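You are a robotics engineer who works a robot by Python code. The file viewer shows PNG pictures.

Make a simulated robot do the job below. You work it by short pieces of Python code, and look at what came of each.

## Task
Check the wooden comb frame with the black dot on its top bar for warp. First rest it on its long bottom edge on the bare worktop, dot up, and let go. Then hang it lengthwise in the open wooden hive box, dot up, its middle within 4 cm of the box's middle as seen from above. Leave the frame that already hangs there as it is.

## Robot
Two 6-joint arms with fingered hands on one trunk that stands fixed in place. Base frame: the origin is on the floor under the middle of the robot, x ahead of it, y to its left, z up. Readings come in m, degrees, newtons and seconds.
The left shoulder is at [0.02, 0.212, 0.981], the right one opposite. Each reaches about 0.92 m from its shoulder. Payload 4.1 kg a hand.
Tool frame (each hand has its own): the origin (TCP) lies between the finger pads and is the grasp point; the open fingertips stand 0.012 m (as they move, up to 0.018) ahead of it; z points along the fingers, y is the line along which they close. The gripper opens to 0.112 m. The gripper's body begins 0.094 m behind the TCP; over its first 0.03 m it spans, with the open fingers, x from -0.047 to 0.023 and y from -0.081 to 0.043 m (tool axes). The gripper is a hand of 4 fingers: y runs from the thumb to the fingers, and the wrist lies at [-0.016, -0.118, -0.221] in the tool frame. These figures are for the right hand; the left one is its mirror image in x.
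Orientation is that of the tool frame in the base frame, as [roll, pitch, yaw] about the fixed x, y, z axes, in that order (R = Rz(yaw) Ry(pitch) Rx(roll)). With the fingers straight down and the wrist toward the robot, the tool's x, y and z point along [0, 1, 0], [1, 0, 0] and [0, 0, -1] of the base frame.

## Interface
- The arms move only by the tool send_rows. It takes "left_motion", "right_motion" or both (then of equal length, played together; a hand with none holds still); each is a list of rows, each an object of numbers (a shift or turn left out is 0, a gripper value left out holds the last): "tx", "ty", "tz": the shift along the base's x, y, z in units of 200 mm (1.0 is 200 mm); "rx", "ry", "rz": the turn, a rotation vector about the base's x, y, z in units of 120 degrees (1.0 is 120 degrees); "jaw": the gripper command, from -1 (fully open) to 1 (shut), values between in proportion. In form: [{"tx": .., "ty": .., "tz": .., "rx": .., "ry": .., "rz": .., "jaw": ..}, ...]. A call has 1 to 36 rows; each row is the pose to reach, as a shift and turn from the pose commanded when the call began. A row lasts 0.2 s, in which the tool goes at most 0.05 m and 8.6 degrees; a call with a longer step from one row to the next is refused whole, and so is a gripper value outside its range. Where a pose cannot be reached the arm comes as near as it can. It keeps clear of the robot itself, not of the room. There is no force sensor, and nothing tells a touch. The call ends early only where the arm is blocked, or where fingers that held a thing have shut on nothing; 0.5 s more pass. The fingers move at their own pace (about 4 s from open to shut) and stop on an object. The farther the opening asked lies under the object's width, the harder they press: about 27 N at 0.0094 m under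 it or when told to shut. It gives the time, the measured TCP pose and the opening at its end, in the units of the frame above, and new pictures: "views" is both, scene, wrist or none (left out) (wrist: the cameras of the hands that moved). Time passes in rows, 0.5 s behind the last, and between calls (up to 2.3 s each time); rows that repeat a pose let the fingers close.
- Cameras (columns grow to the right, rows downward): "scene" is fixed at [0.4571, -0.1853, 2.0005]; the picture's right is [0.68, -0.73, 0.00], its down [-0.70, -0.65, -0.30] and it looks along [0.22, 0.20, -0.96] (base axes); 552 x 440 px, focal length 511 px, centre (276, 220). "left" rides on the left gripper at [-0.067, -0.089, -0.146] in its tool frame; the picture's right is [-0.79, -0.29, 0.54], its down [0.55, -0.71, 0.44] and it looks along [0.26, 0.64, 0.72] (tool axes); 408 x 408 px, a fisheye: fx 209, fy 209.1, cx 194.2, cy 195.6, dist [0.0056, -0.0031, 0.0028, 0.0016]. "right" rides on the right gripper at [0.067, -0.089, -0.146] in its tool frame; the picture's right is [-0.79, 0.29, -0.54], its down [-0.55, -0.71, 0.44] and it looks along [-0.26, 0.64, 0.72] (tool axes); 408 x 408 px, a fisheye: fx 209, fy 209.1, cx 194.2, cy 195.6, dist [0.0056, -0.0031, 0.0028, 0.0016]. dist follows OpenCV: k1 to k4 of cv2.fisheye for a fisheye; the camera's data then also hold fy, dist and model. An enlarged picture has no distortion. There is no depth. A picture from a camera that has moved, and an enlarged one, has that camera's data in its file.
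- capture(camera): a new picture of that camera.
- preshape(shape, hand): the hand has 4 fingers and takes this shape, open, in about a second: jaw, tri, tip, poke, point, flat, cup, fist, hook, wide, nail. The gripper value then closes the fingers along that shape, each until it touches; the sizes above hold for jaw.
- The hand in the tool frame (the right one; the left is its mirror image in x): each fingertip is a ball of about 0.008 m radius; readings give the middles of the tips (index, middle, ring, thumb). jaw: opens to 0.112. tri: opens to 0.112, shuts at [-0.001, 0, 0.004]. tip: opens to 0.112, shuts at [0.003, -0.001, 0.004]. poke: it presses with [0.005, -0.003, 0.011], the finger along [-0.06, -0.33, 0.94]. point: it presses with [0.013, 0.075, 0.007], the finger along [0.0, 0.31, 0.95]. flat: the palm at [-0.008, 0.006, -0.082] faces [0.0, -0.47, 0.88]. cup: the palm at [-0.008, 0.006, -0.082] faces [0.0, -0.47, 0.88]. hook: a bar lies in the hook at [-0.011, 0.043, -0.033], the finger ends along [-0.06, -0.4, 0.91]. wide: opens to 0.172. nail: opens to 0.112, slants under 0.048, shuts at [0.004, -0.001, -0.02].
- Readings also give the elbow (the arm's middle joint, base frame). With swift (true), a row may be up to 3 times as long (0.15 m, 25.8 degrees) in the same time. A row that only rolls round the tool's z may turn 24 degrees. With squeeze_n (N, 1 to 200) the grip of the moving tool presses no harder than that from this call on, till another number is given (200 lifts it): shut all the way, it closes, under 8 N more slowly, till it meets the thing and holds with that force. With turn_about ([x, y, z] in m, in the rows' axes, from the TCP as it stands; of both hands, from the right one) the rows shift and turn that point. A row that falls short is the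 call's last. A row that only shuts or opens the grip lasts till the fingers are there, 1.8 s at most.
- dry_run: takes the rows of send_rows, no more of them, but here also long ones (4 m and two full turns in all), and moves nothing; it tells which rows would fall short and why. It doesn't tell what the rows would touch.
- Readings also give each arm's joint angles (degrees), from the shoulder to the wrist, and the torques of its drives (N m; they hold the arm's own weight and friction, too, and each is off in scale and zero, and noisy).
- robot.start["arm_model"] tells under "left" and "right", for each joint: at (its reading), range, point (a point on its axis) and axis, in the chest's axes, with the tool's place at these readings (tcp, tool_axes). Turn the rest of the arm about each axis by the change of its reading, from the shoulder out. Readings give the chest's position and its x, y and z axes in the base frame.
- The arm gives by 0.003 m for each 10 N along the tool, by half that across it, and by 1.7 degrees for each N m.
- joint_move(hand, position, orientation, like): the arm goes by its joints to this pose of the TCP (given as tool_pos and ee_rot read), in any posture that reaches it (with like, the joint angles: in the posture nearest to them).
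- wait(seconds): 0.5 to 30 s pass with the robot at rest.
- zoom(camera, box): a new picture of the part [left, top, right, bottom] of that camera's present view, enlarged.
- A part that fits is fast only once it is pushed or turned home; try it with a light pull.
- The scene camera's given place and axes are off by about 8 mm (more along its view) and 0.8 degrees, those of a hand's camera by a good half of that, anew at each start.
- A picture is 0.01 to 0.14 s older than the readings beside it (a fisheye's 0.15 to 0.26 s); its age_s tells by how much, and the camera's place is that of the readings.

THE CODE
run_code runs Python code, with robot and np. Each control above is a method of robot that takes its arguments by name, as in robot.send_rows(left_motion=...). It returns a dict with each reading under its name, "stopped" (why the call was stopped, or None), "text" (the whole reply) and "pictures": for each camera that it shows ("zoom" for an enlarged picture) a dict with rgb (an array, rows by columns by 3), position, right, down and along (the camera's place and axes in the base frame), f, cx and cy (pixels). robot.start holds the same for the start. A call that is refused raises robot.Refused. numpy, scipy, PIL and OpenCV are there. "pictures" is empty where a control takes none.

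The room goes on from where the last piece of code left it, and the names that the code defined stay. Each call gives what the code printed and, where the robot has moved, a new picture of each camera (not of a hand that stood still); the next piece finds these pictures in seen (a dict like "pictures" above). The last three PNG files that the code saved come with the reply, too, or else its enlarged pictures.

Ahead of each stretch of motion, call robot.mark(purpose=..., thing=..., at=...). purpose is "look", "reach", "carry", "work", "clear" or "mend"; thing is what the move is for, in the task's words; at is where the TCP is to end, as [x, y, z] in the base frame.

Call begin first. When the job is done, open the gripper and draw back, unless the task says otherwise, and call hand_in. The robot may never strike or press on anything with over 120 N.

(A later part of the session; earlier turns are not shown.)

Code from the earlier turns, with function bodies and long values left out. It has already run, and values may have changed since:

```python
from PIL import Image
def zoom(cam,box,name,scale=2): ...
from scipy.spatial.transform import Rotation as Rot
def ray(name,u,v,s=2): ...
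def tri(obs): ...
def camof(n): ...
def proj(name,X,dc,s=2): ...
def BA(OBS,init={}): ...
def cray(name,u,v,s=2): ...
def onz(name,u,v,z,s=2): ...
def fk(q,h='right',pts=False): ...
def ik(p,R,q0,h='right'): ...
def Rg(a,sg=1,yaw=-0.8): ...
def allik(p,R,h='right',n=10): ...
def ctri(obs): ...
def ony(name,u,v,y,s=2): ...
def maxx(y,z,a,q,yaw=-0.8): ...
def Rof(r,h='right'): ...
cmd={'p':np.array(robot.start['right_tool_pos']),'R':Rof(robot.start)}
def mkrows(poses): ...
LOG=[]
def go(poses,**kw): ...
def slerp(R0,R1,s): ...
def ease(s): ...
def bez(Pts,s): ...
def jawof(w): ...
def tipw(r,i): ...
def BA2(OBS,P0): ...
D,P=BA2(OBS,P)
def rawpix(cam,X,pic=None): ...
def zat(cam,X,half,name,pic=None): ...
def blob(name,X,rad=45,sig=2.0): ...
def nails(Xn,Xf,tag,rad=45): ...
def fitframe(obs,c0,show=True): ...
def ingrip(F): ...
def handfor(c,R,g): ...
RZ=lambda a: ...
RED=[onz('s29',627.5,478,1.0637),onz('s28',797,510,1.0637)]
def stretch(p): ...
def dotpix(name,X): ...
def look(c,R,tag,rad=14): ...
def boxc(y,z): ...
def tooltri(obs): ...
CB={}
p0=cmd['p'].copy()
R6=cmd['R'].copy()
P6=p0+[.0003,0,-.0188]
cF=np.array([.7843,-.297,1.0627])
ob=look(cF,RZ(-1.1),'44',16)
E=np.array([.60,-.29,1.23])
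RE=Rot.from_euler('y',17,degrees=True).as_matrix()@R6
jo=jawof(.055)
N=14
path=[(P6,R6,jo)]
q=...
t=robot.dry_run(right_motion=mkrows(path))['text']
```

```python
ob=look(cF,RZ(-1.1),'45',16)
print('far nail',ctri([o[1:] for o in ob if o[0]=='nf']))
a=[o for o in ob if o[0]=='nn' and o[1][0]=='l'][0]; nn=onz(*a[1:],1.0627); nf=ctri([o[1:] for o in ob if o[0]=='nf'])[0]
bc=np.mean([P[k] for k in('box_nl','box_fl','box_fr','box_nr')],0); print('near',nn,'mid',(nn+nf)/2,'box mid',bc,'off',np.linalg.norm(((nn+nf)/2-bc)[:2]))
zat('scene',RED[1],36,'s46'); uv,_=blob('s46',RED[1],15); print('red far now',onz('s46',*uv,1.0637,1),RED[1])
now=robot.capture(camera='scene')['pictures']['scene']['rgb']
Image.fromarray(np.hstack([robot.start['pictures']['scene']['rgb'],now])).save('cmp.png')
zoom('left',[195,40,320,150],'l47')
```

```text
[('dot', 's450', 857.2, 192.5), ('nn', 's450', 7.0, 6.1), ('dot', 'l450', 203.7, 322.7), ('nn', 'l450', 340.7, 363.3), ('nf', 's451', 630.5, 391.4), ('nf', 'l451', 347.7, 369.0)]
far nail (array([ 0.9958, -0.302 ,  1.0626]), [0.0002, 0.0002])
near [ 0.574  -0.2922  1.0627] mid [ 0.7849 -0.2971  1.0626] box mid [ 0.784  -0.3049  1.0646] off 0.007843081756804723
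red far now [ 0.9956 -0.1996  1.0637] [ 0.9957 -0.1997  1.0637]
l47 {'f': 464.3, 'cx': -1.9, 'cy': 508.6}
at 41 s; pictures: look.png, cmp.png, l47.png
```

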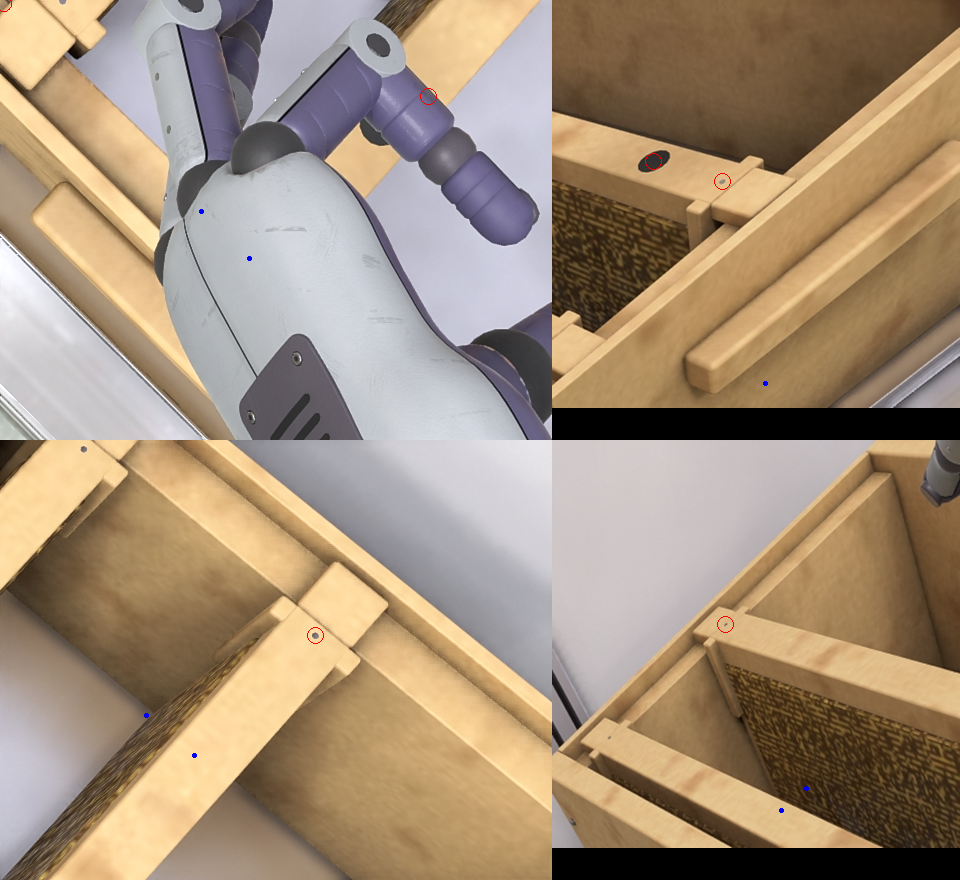

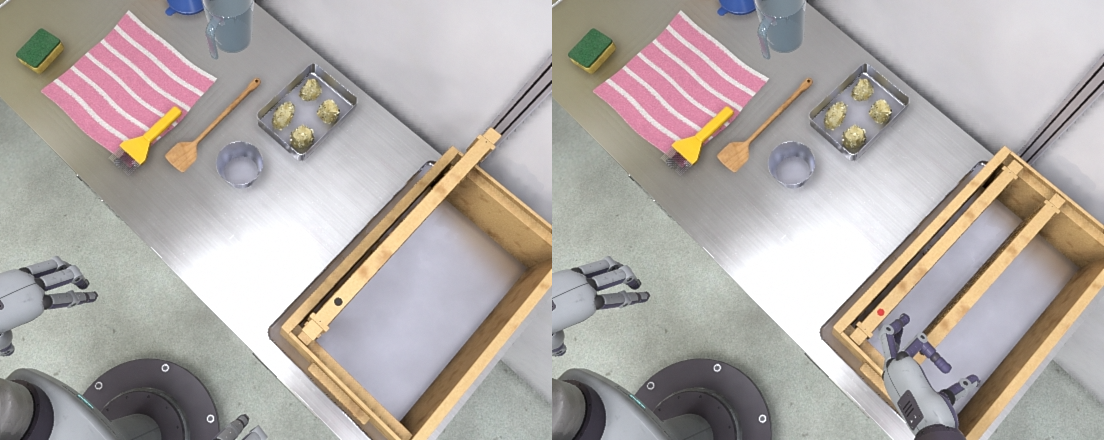

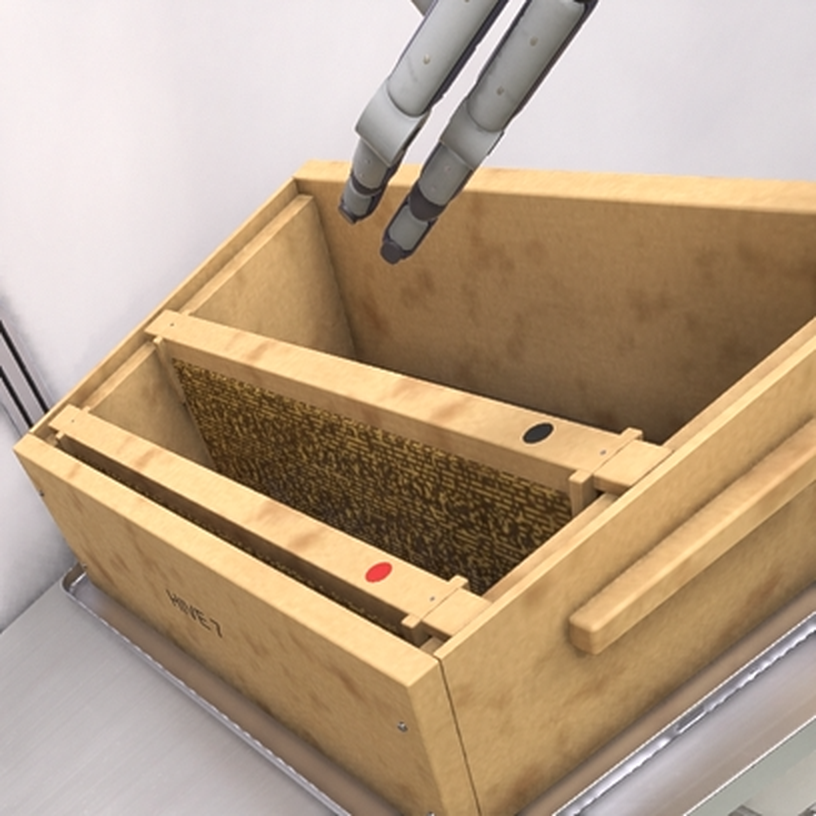

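Request:
hand_in()

```text
Handed in.
```

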